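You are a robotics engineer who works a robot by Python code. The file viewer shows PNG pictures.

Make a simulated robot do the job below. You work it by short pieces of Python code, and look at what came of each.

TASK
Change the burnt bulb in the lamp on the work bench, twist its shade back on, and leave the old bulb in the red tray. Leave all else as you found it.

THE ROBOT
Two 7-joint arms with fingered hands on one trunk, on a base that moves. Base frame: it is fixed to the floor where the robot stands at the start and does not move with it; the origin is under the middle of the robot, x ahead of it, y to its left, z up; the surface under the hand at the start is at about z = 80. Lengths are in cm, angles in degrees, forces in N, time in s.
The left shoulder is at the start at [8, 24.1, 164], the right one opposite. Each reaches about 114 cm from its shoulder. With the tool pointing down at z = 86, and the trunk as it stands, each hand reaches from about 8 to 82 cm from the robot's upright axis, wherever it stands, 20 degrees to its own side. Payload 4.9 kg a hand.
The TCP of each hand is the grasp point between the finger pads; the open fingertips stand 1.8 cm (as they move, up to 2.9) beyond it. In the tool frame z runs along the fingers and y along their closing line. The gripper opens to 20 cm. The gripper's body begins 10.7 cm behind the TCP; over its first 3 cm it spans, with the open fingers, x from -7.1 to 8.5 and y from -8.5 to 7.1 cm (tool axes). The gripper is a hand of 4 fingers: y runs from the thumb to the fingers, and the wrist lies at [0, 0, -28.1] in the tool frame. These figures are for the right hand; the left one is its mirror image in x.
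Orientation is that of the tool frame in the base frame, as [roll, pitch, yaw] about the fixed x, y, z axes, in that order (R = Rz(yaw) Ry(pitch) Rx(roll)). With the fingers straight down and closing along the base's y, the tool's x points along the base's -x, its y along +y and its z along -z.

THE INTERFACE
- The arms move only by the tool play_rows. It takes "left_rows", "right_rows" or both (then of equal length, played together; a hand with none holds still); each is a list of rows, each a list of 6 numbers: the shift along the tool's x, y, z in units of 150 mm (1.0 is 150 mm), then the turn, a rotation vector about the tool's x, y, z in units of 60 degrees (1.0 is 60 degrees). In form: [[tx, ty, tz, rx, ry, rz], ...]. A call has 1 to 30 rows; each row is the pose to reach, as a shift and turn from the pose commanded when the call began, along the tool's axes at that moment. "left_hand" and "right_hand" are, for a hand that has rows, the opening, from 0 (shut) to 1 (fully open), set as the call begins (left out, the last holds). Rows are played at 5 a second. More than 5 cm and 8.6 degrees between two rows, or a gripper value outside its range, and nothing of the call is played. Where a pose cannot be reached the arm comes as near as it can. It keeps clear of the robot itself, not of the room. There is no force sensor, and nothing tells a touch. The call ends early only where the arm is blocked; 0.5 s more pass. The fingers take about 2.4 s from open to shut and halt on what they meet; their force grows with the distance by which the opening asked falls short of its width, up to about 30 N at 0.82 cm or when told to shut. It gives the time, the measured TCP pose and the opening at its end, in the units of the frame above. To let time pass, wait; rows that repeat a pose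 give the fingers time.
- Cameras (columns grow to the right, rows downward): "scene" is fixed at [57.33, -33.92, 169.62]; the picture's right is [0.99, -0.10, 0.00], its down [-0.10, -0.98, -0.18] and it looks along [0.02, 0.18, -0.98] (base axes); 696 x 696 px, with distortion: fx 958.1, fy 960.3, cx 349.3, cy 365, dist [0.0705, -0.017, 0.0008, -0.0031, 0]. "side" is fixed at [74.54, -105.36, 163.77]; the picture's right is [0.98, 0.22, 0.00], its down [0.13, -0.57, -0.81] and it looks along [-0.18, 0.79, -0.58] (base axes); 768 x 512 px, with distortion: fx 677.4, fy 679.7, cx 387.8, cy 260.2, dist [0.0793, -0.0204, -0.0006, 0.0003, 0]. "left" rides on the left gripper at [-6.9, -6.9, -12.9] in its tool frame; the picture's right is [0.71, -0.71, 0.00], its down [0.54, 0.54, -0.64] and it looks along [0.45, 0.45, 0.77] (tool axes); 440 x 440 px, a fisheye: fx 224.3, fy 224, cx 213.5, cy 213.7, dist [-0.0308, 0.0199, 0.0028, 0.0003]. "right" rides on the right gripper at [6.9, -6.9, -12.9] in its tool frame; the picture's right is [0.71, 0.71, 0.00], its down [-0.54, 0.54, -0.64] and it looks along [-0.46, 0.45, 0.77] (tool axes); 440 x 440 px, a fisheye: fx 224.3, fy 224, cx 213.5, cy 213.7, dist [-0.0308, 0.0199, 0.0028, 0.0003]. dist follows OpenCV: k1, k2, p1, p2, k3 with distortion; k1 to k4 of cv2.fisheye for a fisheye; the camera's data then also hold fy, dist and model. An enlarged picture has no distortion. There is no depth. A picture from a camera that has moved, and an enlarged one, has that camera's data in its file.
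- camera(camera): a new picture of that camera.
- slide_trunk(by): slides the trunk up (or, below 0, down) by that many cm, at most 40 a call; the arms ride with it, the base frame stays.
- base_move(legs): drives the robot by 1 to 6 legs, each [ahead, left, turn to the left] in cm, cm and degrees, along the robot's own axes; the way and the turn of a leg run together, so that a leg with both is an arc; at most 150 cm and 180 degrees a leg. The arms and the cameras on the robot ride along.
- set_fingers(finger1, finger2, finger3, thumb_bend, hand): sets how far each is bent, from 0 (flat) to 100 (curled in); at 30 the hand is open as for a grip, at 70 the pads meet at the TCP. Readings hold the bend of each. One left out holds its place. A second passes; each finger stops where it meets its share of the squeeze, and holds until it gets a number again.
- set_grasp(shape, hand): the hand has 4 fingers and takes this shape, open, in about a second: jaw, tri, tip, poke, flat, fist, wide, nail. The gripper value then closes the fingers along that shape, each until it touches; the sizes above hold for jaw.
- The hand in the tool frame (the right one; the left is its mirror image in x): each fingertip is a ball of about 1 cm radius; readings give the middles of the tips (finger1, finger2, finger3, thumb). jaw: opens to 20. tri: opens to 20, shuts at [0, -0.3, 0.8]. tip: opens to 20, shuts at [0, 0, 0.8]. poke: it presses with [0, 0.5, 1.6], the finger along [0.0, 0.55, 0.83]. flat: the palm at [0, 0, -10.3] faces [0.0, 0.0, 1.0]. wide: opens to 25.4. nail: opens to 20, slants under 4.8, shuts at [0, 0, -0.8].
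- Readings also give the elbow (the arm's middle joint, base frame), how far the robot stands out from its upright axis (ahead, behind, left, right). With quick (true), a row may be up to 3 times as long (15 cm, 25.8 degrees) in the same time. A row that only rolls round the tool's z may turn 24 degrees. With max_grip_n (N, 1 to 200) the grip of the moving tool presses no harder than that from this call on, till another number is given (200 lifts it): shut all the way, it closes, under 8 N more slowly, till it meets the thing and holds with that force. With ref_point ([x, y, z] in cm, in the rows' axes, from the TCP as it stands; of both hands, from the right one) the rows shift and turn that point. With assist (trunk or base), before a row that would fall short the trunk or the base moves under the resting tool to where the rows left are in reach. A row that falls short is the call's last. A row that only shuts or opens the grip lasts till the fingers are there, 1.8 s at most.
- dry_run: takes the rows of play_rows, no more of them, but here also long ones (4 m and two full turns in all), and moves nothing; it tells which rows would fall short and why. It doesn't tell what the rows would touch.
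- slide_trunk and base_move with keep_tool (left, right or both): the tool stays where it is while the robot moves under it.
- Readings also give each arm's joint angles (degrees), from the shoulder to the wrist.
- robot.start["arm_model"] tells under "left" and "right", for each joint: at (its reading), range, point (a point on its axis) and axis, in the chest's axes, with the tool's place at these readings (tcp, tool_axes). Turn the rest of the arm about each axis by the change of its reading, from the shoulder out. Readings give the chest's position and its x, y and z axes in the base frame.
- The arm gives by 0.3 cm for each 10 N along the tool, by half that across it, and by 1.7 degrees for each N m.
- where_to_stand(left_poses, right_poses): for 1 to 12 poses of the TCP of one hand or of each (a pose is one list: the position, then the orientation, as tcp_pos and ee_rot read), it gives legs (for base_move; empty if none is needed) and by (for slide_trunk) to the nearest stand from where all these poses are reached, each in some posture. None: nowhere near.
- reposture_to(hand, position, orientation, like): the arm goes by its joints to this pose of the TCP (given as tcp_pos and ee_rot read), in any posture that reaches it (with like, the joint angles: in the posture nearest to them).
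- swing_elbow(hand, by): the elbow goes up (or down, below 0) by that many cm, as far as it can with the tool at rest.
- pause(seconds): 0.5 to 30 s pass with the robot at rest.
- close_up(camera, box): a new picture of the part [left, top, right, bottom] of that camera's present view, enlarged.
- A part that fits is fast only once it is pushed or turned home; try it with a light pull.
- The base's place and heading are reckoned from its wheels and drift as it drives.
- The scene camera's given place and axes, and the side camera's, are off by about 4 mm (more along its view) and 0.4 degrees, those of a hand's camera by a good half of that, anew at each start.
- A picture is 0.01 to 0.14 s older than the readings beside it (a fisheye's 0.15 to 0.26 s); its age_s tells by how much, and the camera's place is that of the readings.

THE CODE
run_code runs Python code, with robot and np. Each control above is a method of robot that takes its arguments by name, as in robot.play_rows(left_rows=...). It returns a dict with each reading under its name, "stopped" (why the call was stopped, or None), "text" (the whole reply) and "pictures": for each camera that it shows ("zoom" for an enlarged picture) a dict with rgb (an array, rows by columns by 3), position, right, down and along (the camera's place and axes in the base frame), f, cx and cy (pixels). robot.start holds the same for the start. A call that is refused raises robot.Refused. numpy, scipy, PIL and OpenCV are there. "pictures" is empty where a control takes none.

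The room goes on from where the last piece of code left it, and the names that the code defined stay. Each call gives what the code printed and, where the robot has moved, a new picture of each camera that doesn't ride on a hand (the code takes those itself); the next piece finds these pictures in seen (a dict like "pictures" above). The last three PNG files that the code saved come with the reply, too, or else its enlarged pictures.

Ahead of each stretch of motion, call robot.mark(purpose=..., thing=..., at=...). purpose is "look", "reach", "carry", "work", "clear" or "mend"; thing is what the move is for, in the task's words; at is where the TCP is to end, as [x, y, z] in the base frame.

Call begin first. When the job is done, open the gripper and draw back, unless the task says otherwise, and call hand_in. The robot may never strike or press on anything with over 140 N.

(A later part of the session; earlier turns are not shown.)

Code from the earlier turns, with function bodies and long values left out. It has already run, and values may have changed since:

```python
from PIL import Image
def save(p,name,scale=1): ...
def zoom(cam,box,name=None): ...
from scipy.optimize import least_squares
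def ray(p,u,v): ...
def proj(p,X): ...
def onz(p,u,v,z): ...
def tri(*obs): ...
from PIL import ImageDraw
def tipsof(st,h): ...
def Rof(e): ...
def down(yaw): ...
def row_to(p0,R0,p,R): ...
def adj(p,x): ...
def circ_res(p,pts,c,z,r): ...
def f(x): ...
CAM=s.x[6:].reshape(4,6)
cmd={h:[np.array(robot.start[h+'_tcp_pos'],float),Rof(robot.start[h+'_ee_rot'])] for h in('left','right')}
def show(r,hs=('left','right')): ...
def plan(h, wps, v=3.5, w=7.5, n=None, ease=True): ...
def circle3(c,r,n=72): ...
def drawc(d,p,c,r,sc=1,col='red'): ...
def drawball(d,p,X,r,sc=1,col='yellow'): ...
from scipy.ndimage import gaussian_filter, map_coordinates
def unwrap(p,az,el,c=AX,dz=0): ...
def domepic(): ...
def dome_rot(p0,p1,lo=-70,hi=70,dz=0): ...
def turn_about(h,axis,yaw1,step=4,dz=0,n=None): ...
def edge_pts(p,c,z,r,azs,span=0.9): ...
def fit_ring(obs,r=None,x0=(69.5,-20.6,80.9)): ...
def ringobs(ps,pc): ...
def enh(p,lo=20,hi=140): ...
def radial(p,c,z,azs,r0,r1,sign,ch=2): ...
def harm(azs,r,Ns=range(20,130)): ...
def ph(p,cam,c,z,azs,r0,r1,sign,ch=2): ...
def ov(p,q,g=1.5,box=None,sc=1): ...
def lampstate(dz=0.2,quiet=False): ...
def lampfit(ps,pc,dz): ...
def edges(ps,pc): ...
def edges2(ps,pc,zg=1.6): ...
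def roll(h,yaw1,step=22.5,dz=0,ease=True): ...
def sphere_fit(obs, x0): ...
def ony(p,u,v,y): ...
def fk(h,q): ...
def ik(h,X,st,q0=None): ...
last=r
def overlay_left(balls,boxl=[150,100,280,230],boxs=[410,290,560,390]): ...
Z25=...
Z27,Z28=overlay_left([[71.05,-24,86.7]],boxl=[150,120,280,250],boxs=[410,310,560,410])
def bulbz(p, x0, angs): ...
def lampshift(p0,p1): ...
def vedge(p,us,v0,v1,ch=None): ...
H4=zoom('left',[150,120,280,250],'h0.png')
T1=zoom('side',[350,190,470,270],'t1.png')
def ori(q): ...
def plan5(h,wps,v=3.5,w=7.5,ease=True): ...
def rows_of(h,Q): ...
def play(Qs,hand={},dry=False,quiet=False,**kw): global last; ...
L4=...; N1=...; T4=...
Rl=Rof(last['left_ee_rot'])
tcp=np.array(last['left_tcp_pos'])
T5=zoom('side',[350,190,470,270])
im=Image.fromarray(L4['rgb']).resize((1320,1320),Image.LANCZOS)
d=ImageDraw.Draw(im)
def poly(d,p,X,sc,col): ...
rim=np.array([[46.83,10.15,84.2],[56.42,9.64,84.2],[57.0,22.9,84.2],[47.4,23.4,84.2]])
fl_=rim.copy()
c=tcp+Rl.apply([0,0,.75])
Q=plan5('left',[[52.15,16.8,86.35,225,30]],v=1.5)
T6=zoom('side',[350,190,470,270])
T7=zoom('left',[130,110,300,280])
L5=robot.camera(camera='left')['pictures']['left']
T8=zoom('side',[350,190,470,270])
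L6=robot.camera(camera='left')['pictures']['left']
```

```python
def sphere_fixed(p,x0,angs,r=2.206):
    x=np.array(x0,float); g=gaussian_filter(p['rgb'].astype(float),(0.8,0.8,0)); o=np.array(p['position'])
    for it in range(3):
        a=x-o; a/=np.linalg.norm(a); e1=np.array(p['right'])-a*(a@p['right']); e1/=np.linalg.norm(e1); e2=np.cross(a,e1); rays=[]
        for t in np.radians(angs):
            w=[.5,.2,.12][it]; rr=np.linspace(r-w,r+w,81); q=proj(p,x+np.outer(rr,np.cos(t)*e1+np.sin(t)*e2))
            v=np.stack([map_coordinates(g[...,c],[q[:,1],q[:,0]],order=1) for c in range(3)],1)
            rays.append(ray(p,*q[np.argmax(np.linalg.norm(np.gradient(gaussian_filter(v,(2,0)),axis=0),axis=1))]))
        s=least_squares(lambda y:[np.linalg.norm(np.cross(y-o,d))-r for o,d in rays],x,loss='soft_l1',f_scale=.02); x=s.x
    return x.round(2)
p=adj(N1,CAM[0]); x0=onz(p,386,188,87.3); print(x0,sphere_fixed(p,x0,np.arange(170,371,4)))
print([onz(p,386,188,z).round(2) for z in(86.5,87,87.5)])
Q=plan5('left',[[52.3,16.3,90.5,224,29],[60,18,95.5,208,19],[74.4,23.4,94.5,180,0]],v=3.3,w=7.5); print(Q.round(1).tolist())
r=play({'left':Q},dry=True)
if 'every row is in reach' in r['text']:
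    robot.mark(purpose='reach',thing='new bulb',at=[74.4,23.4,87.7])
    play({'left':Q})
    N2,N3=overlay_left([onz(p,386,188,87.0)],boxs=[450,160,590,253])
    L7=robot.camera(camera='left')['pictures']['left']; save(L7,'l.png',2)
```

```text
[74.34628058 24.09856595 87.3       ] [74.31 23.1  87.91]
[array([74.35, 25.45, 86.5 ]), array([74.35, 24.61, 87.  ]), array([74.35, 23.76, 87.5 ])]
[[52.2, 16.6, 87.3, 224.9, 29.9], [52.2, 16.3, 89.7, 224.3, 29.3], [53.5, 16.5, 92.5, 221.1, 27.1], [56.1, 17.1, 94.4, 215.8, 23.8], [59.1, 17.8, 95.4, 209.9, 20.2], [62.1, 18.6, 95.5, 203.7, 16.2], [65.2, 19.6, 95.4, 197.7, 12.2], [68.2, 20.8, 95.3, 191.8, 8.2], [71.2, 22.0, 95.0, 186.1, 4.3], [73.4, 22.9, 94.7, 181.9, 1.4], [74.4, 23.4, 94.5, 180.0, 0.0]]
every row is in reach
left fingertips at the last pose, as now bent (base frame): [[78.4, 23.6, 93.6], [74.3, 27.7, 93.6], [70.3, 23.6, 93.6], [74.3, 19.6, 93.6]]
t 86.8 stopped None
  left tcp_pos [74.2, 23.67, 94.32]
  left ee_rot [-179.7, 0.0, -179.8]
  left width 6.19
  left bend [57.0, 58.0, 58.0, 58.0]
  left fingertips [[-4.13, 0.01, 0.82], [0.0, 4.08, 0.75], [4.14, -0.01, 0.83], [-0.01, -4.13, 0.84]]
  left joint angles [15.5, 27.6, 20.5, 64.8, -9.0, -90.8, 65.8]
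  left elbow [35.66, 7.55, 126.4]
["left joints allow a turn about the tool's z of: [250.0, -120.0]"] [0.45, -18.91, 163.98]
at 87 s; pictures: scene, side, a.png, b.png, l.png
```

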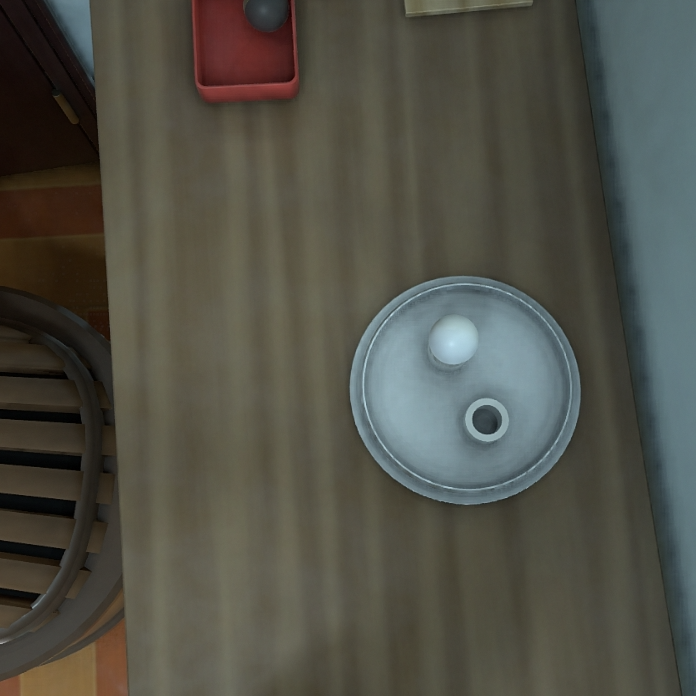

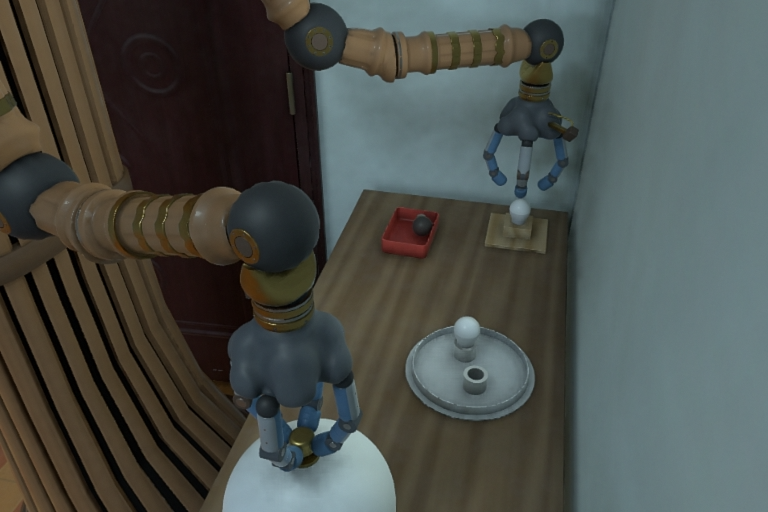

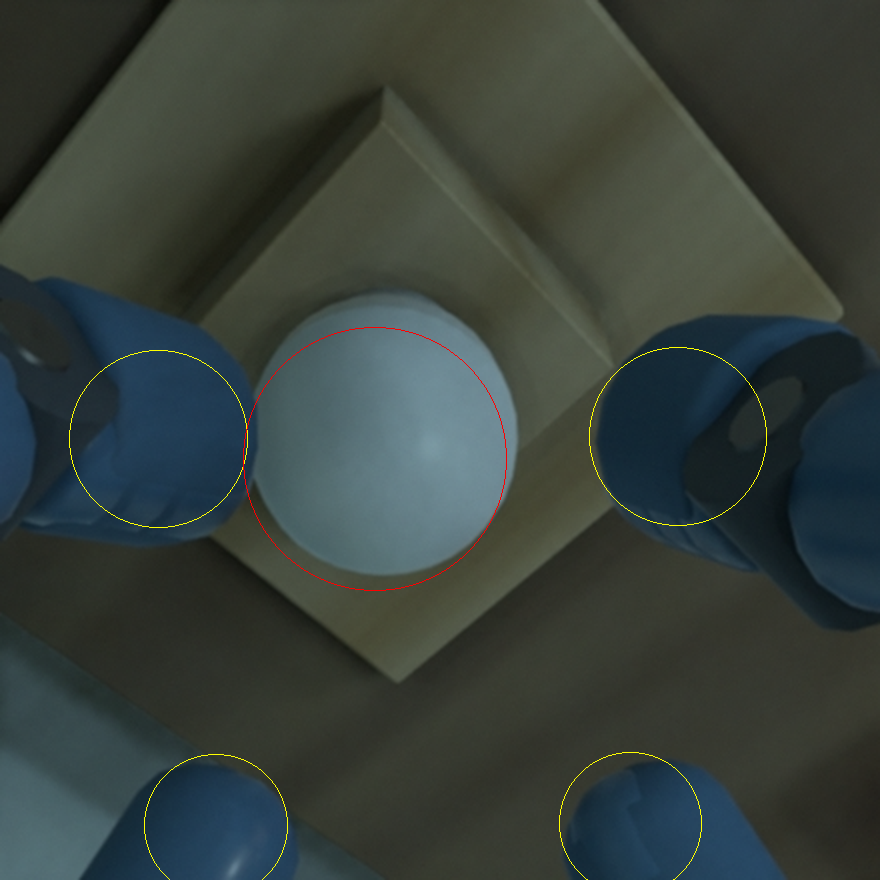

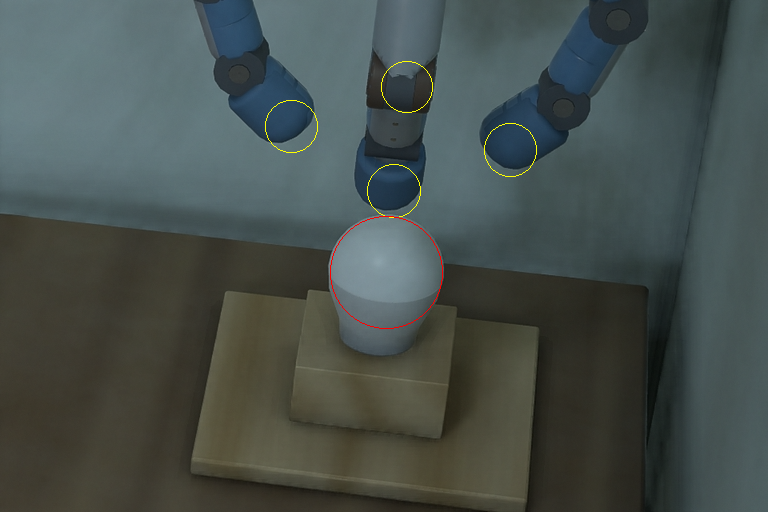

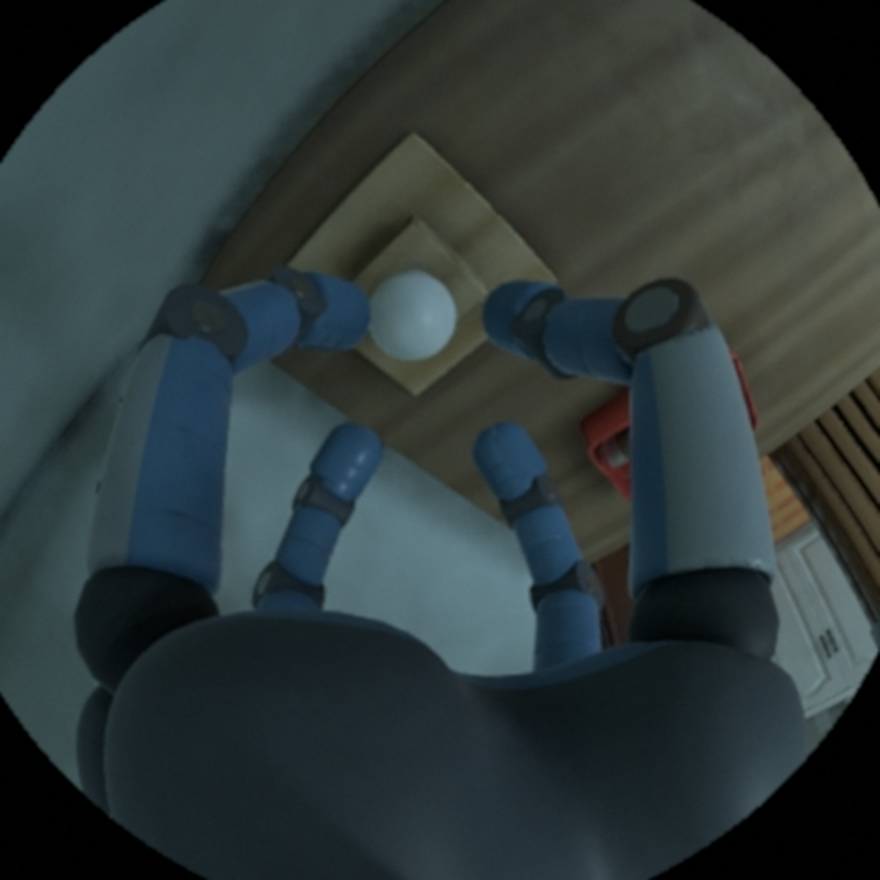

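```python
CM=np.array([[0.7071,-0.7071,0],[0.541,0.541,-0.644],[0.4555,0.4555,0.765]]); CP=np.array([-6.9,-6.9,-12.9])
def toolcam(p):
    q=dict(p); q['position']=CP; q['right'],q['down'],q['along']=CM; return q
def ball_in_tool(p,u,v,rpx,angs):
    q=toolcam(p); o,d=ray(q,u,v); x0=o+d*(2.206*q['f']/rpx)/(d@CM[2])
    return sphere_fixed(q,x0,angs)
A1=np.r_[np.arange(0,181,5)]
print('old, from 93.4:',ball_in_tool(Z25,219,220,68,A1),'true z',93.39-86.75)
print('old, from 88.1:',ball_in_tool(Z27,214,245,88,A1),'true z',88.12-86.75)
print('old, H4       :',ball_in_tool(H4,217,256,90,np.r_[np.arange(-15,30,5),np.arange(65,120,5),np.arange(155,200,5)]),'true z',87.89-87.08)
nb=ball_in_tool(N2,192,220,67,np.arange(-10,160,4)); print('new',nb)
for nm,pp,st in(('Z25',Z25,(70.89,-23.89,93.39)),('Z27',Z27,(70.92,-24.0,88.12))):
    print(nm,'expected',down(-105.1).inv().apply(np.array([71.0,-23.95,86.75])-st).round(2))
```

```text
old, from 93.4: [-0.   -0.18  6.9 ] true z 6.640000000000001
old, from 88.1: [-0.13 -0.11  1.51] true z 1.3700000000000045
old, H4       : [-0.01 -0.09  1.03] true z 0.8100000000000023
new [-0.5   0.59  7.37]
Z25 expected [ 0.03 -0.12  6.64]
Z27 expected [-0.07 -0.06  1.37]
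at 87 s; pictures: none, as the robot has not moved
```

```python
Q=plan5('left',[[74.8,24.05,91,180,0],[74.83,24.1,87.95,180,0]],v=2.0)
play({'left':Q},quiet=True)
N4=zoom('left',[150,120,280,250]); A2=np.r_[np.arange(-15,30,5),np.arange(65,120,5),np.arange(155,200,5)]
nb=ball_in_tool(N4,217,254,90,A2); print(nb,last['left_tcp_pos'])
if np.hypot(nb[0]+.04,nb[1]+.06)<0.35:
    play({'left':Q[-1:]},hand={'left':0.0},max_grip_n=15)
    N5=zoom('left',[150,120,280,250],'h1.png'); print(ball_in_tool(N5,217,254,90,A2)); N6=zoom('side',[460,180,580,260],'n1.png')
```

```text
[-0.11 -0.07  1.06] [74.66, 24.32, 87.8]
t 91.0 stopped None
  left tcp_pos [74.64, 24.42, 88.09]
  left ee_rot [-179.9, 0.3, -179.8]
  left width 3.79
  left bend [66.0, 64.0, 63.0, 63.0]
  left fingertips [[-2.31, -0.07, 0.6], [-0.08, 2.7, 0.66], [2.81, -0.12, 0.78], [-0.01, -2.33, 0.61]]
  left joint angles [17.9, 30.5, 20.6, 51.2, -10.1, -79.9, 65.8]
  left elbow [37.6, 8.91, 127.37]
["left joints allow a turn about the tool's z of: [250.0, -110.0]"] [0.42, -18.94, 163.99]
[ 0.11 -0.01  1.27]
at 91 s; pictures: scene, side, h1.png, n1.png
```

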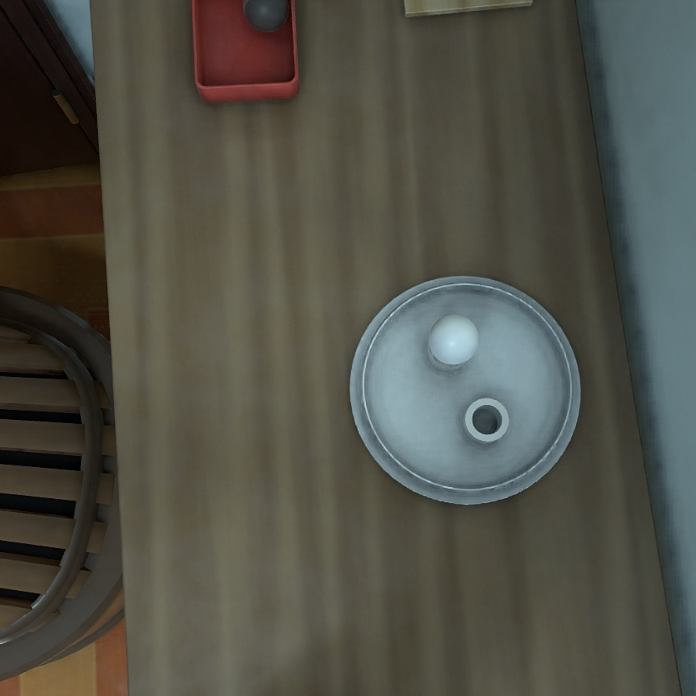

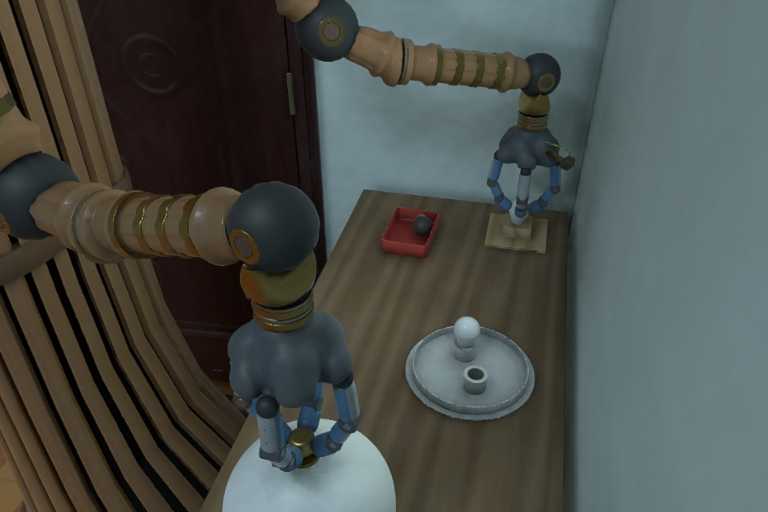

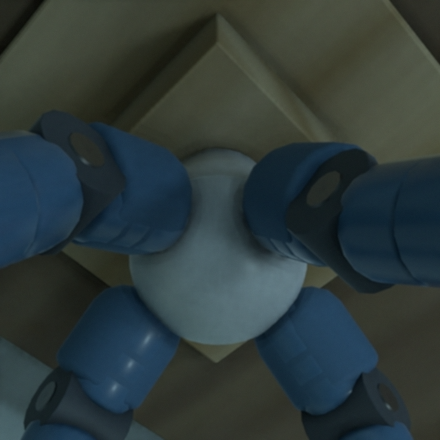

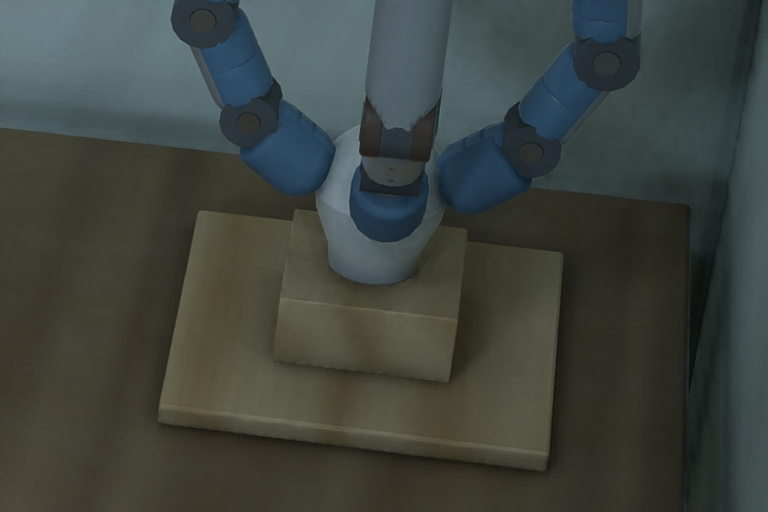

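```python
robot.mark(purpose='carry',thing='new bulb',at=[70.9,-24.2,88.4])
play({'left':np.array([[74.83,24.1,z,180,0] for z in(88.3,88.8,89.4)])})
N7=zoom('left',[150,120,280,250],'h1.png'); print(ball_in_tool(N7,217,254,90,A2)); N8=zoom('side',[460,180,580,260],'n1.png')
```

```text
t 92.1 stopped None
  left tcp_pos [74.7, 24.38, 89.24]
  left ee_rot [-179.8, 0.2, -179.8]
  left width 3.67
  left bend [66.0, 64.0, 63.0, 63.0]
  left fingertips [[-2.18, -0.13, 0.55], [0.06, 2.72, 0.74], [2.81, -0.12, 0.78], [-0.01, -2.33, 0.61]]
  left joint angles [17.4, 29.9, 20.6, 54.0, -9.8, -82.2, 65.7]
  left elbow [37.4, 8.35, 127.19]
["left joints allow a turn about the tool's z of: [250.0, -120.0]"] [0.46, -18.91, 163.98]
[ 0.1  -0.    1.27]
at 92 s; pictures: scene, side, h1.png, n1.png
```

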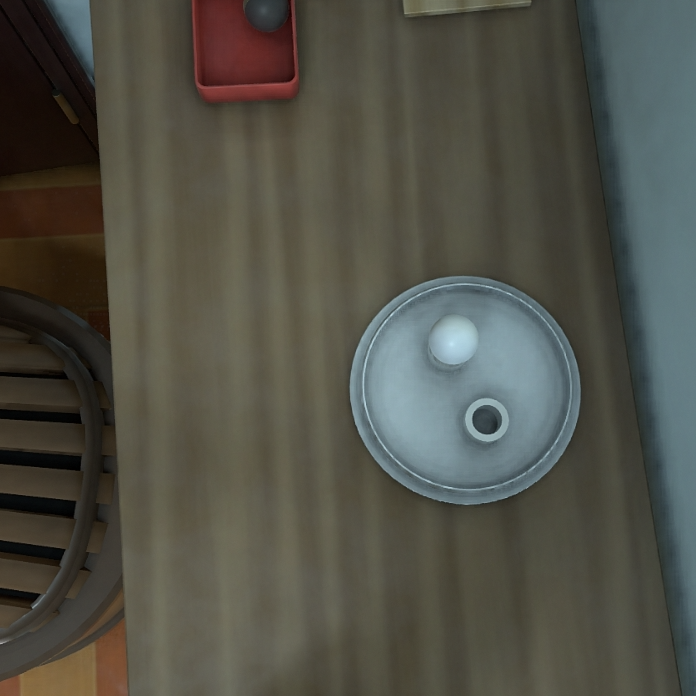

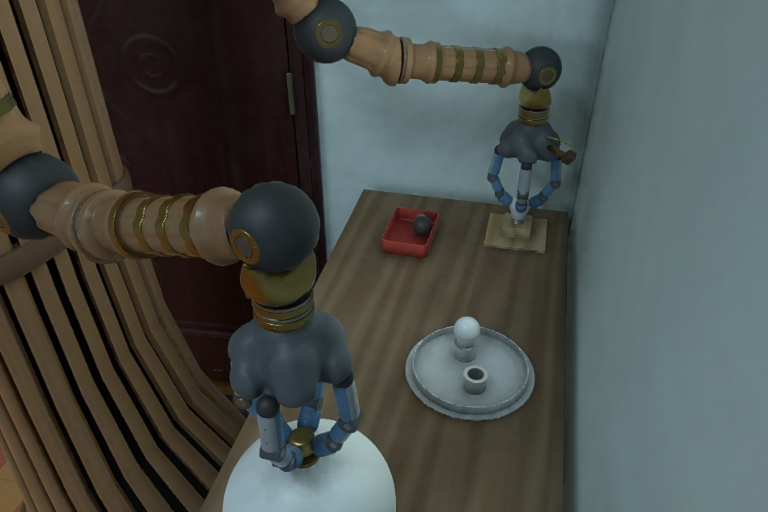

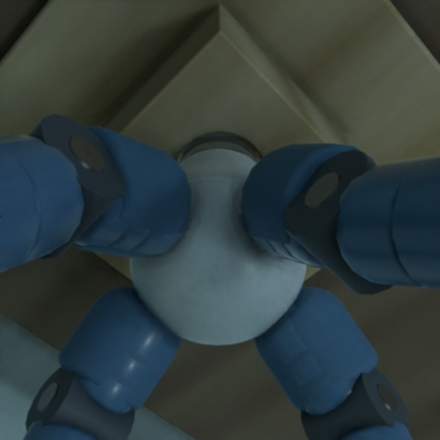

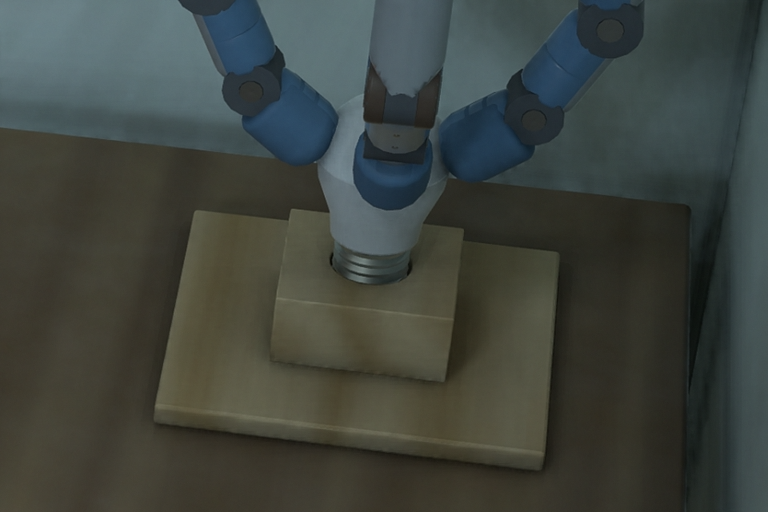

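```python
Q=plan5('left',[[74.83,24.1,92.5,180,0],[73.5,20,96,183,0],[71,0,97.5,205,0],[70.9,-19,97,228,0],[70.9,-24.0,94.5,232,0],[70.9,-24.2,91.1,233,0]],v=3.6,w=8)
Q=np.vstack([[74.83,24.1,90.0,180,0],Q]) if Q[0,2]>90.6 else Q
print(Q.round(1).tolist())
r=play({'left':Q},dry=True)
if 'every row is in reach' in r['text']:
    play({'left':Q})
    P1=zoom('side',[420,320,540,400],'b1.png'); P2=zoom('left',[165,120,265,220]); print(ball_in_tool(zoom('left',[150,120,280,250]),217,254,90,A2))
    enh(P2,5,130).resize((880,880),Image.BICUBIC).save('h1.png'); enh(P1,5,130).crop((240,200,490,490)).resize((875,1015),Image.BICUBIC).save('m.png')
```

```text
[[74.8, 24.1, 90.0, 180.0, 0.0], [74.8, 24.1, 90.6, 180.0, 0.0], [74.8, 23.9, 93.3, 180.1, 0.0], [73.9, 21.4, 95.5, 181.9, 0.0], [73.1, 18.0, 96.3, 184.8, 0.0], [72.5, 14.6, 96.8, 188.3, 0.0], [71.9, 11.1, 97.1, 192.1, 0.0], [71.5, 7.6, 97.3, 196.2, 0.0], [71.2, 4.0, 97.4, 200.3, 0.0], [71.0, 0.5, 97.5, 204.4, 0.0], [71.0, -3.1, 97.5, 208.7, 0.0], [70.9, -6.6, 97.5, 213.2, 0.0], [70.9, -10.2, 97.4, 217.8, 0.0], [70.9, -13.7, 97.3, 222.3, 0.0], [70.9, -17.2, 97.1, 226.3, 0.0], [70.9, -20.7, 96.7, 229.4, 0.0], [70.9, -23.8, 94.9, 231.7, 0.0], [70.9, -24.2, 92.3, 232.8, 0.0], [70.9, -24.2, 91.1, 233.0, 0.0]]
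every row is in reach
left fingertips at the last pose, as now bent (base frame): [[72.2, -22.3, 90.5], [68.6, -22.4, 90.4], [69.2, -26.3, 90.4], [72.6, -25.4, 90.5]]
t 97.1 stopped None
  left tcp_pos [70.84, -23.94, 91.0]
  left ee_rot [180.0, -0.1, -126.8]
  left width 2.03
  left bend [66.0, 65.0, 65.0, 66.0]
  left fingertips [[-1.86, -0.02, 0.71], [0.05, 2.1, 0.92], [2.17, -0.06, 0.8], [0.05, -2.05, 0.82]]
  left joint angles [-27.0, 27.5, 20.3, 60.2, -9.2, -86.1, 162.3]
  left elbow [32.14, -9.64, 126.03]
["left joints allow a turn about the tool's z of: [360.0, -10.0]"] [0.48, -19.12, 163.87]
[-0.63 -0.45  0.37]
at 98 s; pictures: scene, side, b1.png, h1.png, m.png
```

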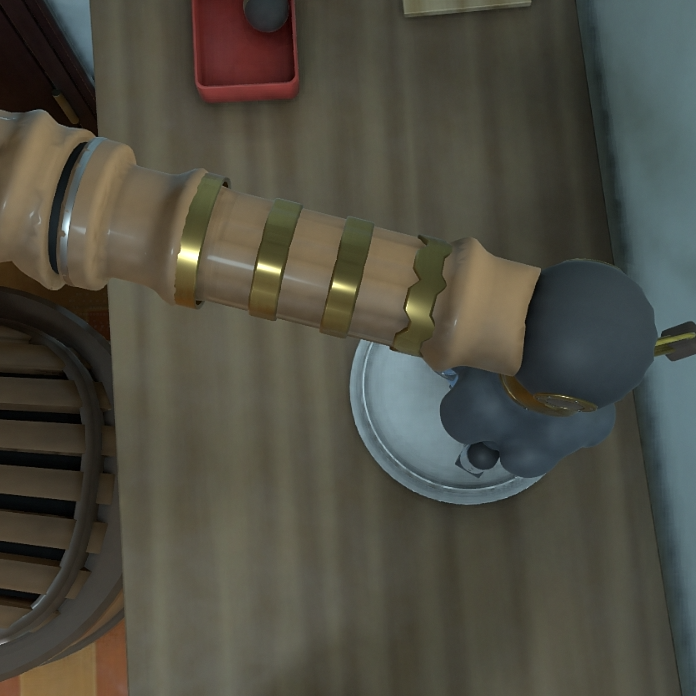

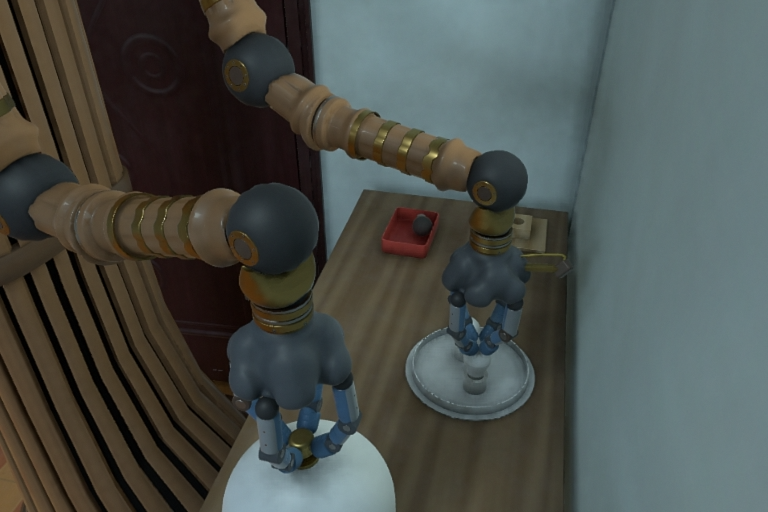

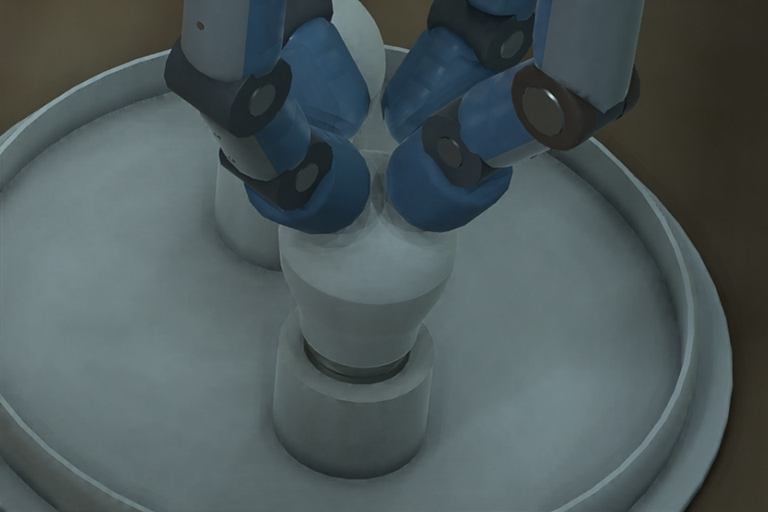

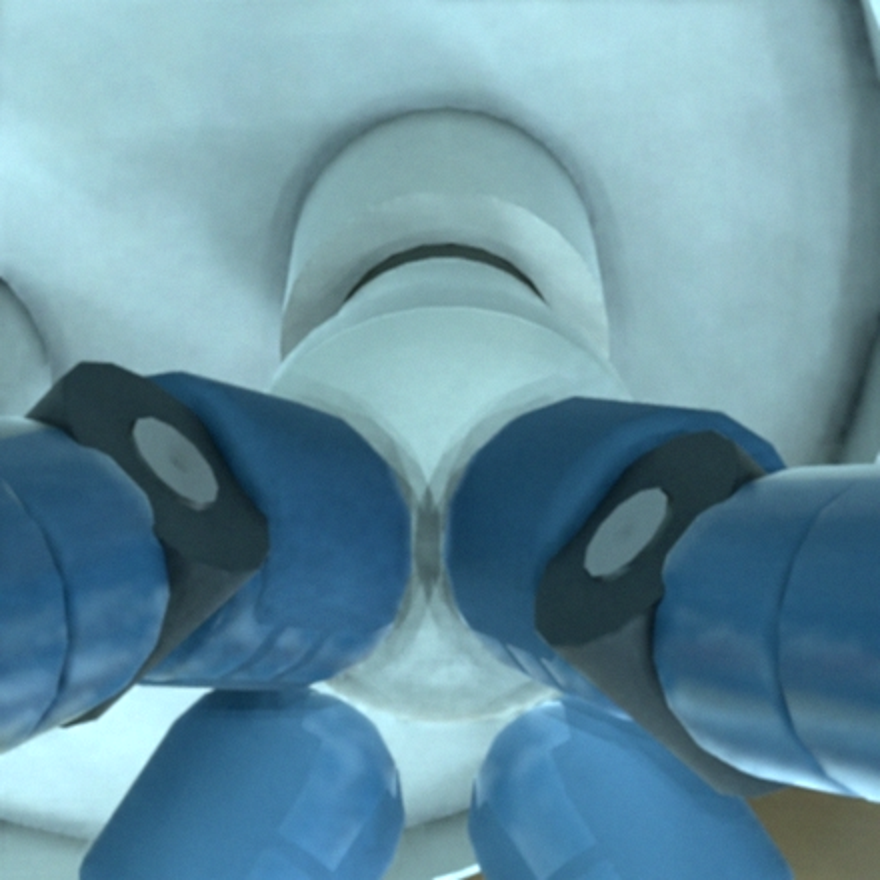

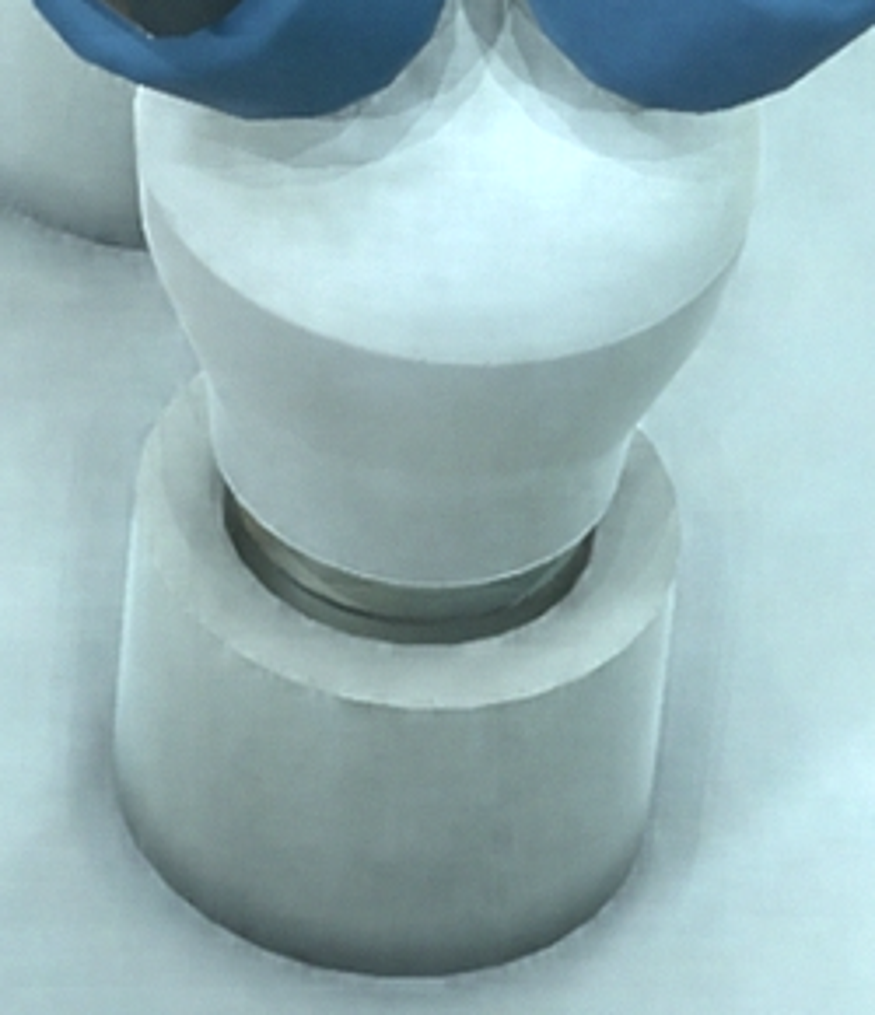

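```python
print('neck',vedge(P1,range(350,390,6),355,372).round(1))
robot.mark(purpose='mend',thing='new bulb',at=[70.9,-24.2,88.1])
play({'left':np.array([[70.9,-24.25,91.1,233,0]])},hand={'left':0.27},quiet=True); print(last['left_width'])
Q=np.array([[70.9,-24.28,z,233,0] for z in(90.6,89.7,88.7,88.1)])
play({'left':Q})
N9=zoom('left',[150,120,280,250],'h1.png'); print(ball_in_tool(N9,217,254,90,A2)); P3=zoom('side',[420,320,540,400],'b1.png')
```

```text
neck [366.5 367.4 367.8 367.6 367.  365.8 364.4]
5.29
t 100.1 stopped None
  left tcp_pos [70.83, -24.0, 88.05]
  left ee_rot [180.0, -0.1, -126.8]
  left width 5.29
  left bend [59.0, 59.0, 59.0, 59.0]
  left fingertips [[-3.71, -0.02, 0.86], [-0.04, 3.74, 0.71], [3.64, -0.01, 0.79], [-0.01, -3.61, 0.85]]
  left joint angles [-26.3, 28.5, 20.3, 54.5, -9.6, -81.5, 162.6]
  left elbow [32.48, -9.85, 126.36]
["left joints allow a turn about the tool's z of: [360.0, -10.0]"] [0.48, -19.13, 163.87]
[-0.06 -0.18  0.89]
at 100 s; pictures: scene, side, h1.png, b1.png
```

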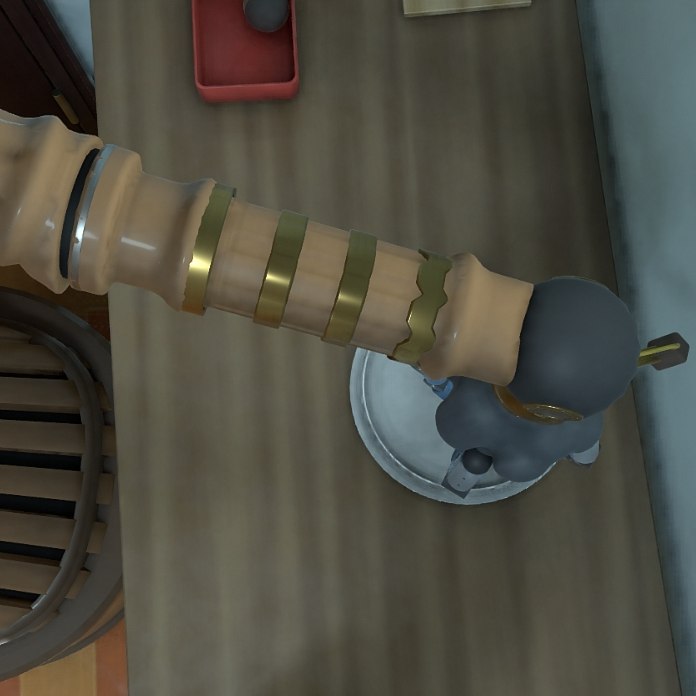

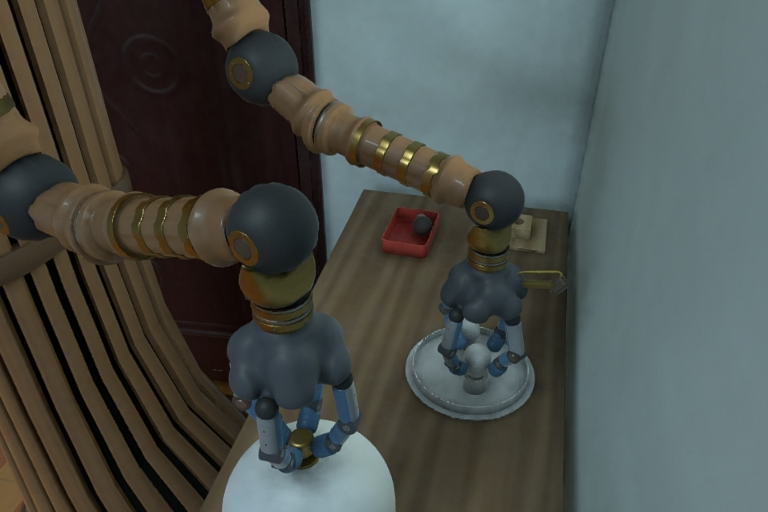

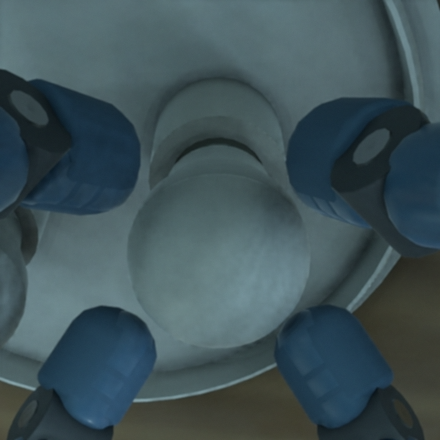

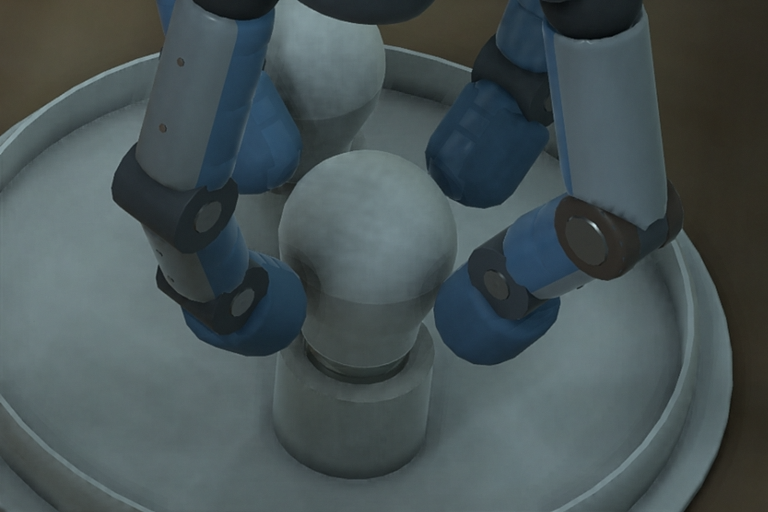

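```python
robot.mark(purpose='work',thing='new bulb',at=[70.9,-24.2,87.8])
play({'left':np.array([[70.93,-24.3,88.1,233,0]])},hand={'left':0.0},max_grip_n=15)
ft=np.array(last['left_fingertips']); offt=np.array([(ft[0,0]+ft[2,0])/2,(ft[1,1]+ft[3,1])/2,0]); print(offt)
AXB=cmd['left'][0][:2]+cmd['left'][1].apply(offt)[:2]*0.6; print(AXB)
LP6=zoom('side',[400,325,544,421])
Q=turn_about('left',AXB,79,step=12.9,dz=-0.15); Q[:,2]-=0.08
play({'left':Q},quick=True)
P4=zoom('side',[420,320,540,400],'b1.png'); print('neck',vedge(P4,range(350,390,6),360,378).round(1))
LP7=zoom('side',[400,325,544,421]); print(lampshift(LP6,LP7))
enh(P4,5,130).crop((260,300,485,430)).resize((1125,650),Image.BICUBIC).save('m.png')
```

```text
t 101.6 stopped None
  left tcp_pos [70.83, -24.04, 88.07]
  left ee_rot [179.9, -0.2, -126.8]
  left width 3.93
  left bend [63.0, 63.0, 63.0, 62.0]
  left fingertips [[-2.77, -0.08, 0.85], [0.03, 2.81, 0.66], [2.8, -0.05, 0.78], [0.01, -2.84, 0.7]]
  left joint angles [-26.3, 28.6, 20.3, 54.3, -9.6, -81.4, 162.6]
  left elbow [32.49, -10.11, 126.76]
["left joints allow a turn about the tool's z of: [360.0, -10.0]"] [0.48, -19.13, 163.87]
[ 0.015 -0.015  0.   ]
[ 70.93177138 -24.31260405]
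t 104.6 stopped None
  left tcp_pos [70.98, -23.92, 87.96]
  left ee_rot [-179.9, 0.0, 78.7]
  left width 3.91
  left bend [63.0, 63.0, 63.0, 62.0]
  left fingertips [[-2.77, -0.08, 0.85], [0.03, 2.81, 0.66], [2.8, -0.05, 0.78], [0.01, -2.84, 0.7]]
  left joint angles [-12.0, 27.9, -6.2, 53.8, 2.9, -81.5, 15.5]
  left elbow [34.41, -5.89, 126.23]
["left joints allow a turn about the tool's z of: [200.0, -170.0]"] [0.44, -19.09, 163.87]
neck [363.8 371.3 372.5 372.1 371.5 370.1 368.5]
[ 0. -0.  0.  0.]
at 105 s; pictures: scene, side, b1.png, m.png
```

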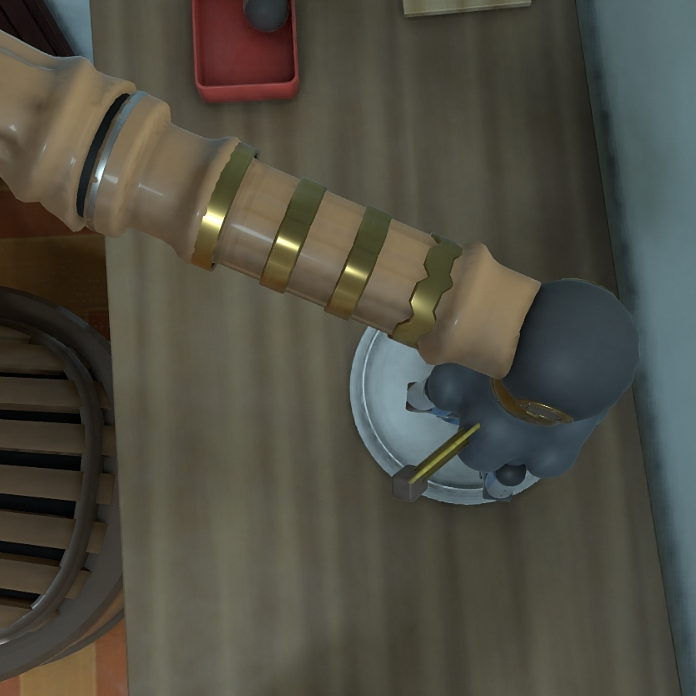

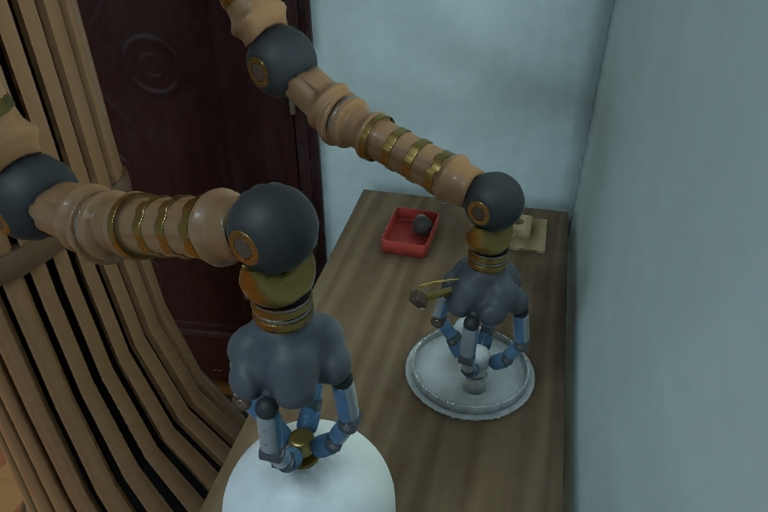

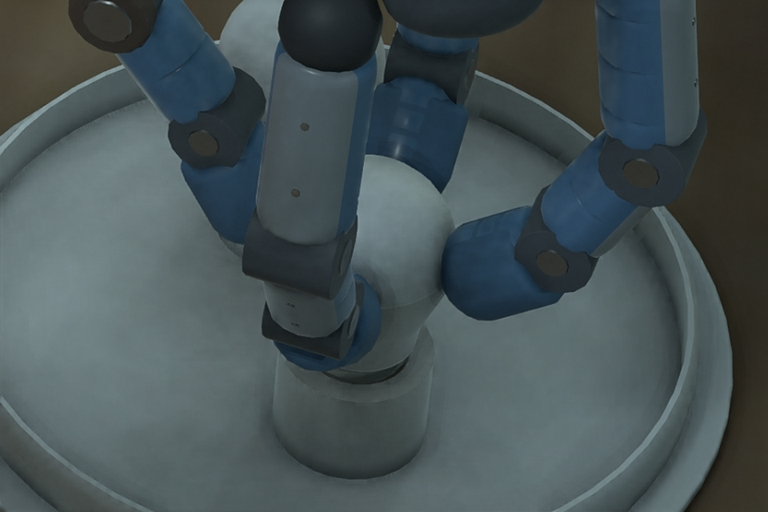

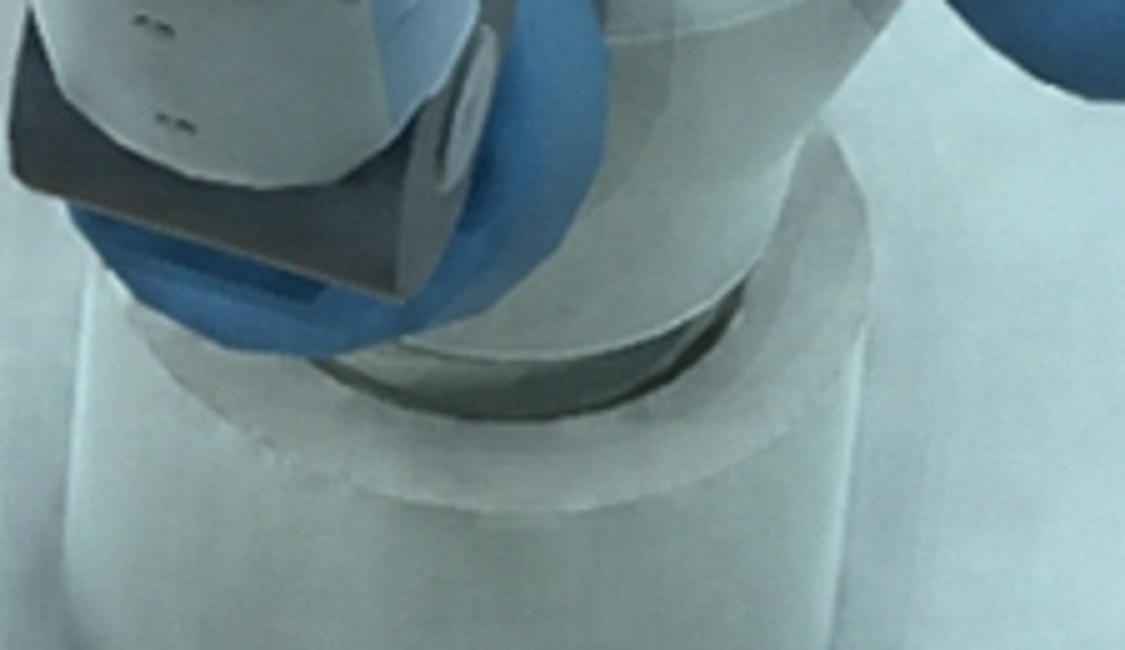

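```python
Q=turn_about('left',AXB,-115,step=15,dz=-0.18)
play({'left':Q},quick=True)
P5=zoom('side',[420,320,540,400],'b0.png'); print('neck',vedge(P5,range(350,390,6),368,381).round(1))
LP8=zoom('side',[400,325,544,421]); sh=lampshift(LP6,LP8); print(sh)
if last['stopped'] is None and abs(sh[1])+abs(sh[2])<0.2:
    C0=AXB.copy()
    play({'left':np.array([[C0[0],C0[1],87.9,-115,0],[C0[0],C0[1],88.1,-115,0]])},hand={'left':0.235},quiet=True); print(last['left_width'])
    Q=roll('left',233,step=23.5); Q[:,2]=89.0
    Q=np.vstack([[C0[0],C0[1],89.0,-115],Q,[C0[0],C0[1],88.4,233],[C0[0],C0[1],87.95,233]])
    play({'left':Q})
    P6=zoom('side',[420,320,540,400],'b1.png'); print('neck',vedge(P6,range(350,390,6),368,381).round(1))
    print(ball_in_tool(zoom('left',[150,120,280,250]),217,254,90,A2))
```

```text
t 107.7 stopped None
  left tcp_pos [70.79, -24.11, 87.72]
  left ee_rot [179.8, 0.2, -115.4]
  left width 3.92
  left bend [63.0, 63.0, 64.0, 62.0]
  left fingertips [[-2.77, -0.08, 0.85], [-0.1, 2.7, 0.74], [2.8, 0.0, 0.7], [0.01, -2.84, 0.7]]
  left joint angles [5.0, 31.8, -40.9, 53.5, 20.3, -79.3, -168.3]
  left elbow [37.88, -1.12, 127.71]
["left joints allow a turn about the tool's z of: [10.0, -360.0]"] [0.56, -19.07, 164.0]
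neck [376.5 377.4 377.7 377.5 376.7 375.5 373.7]
[0.01 0.   0.01 0.18]
4.63
t 113.2 stopped None
  left tcp_pos [70.78, -24.16, 87.94]
  left ee_rot [179.9, -0.2, -127.1]
  left width 4.84
  left bend [61.0, 61.0, 61.0, 60.0]
  left fingertips [[-3.28, -0.02, 0.84], [0.04, 3.26, 0.77], [3.28, -0.06, 0.86], [-0.08, -3.32, 0.76]]
  left joint angles [-27.1, 28.9, 22.1, 54.0, -10.4, -81.2, 161.8]
  left elbow [32.68, -10.51, 126.83]
["left joints allow a turn about the tool's z of: [350.0, -10.0]"] [0.65, -19.15, 163.95]
neck [376.5 377.3 377.6 377.5 376.7 375.5 373.6]
[-0.15 -0.1   1.08]
at 113 s; pictures: scene, side, b0.png, b1.png
```

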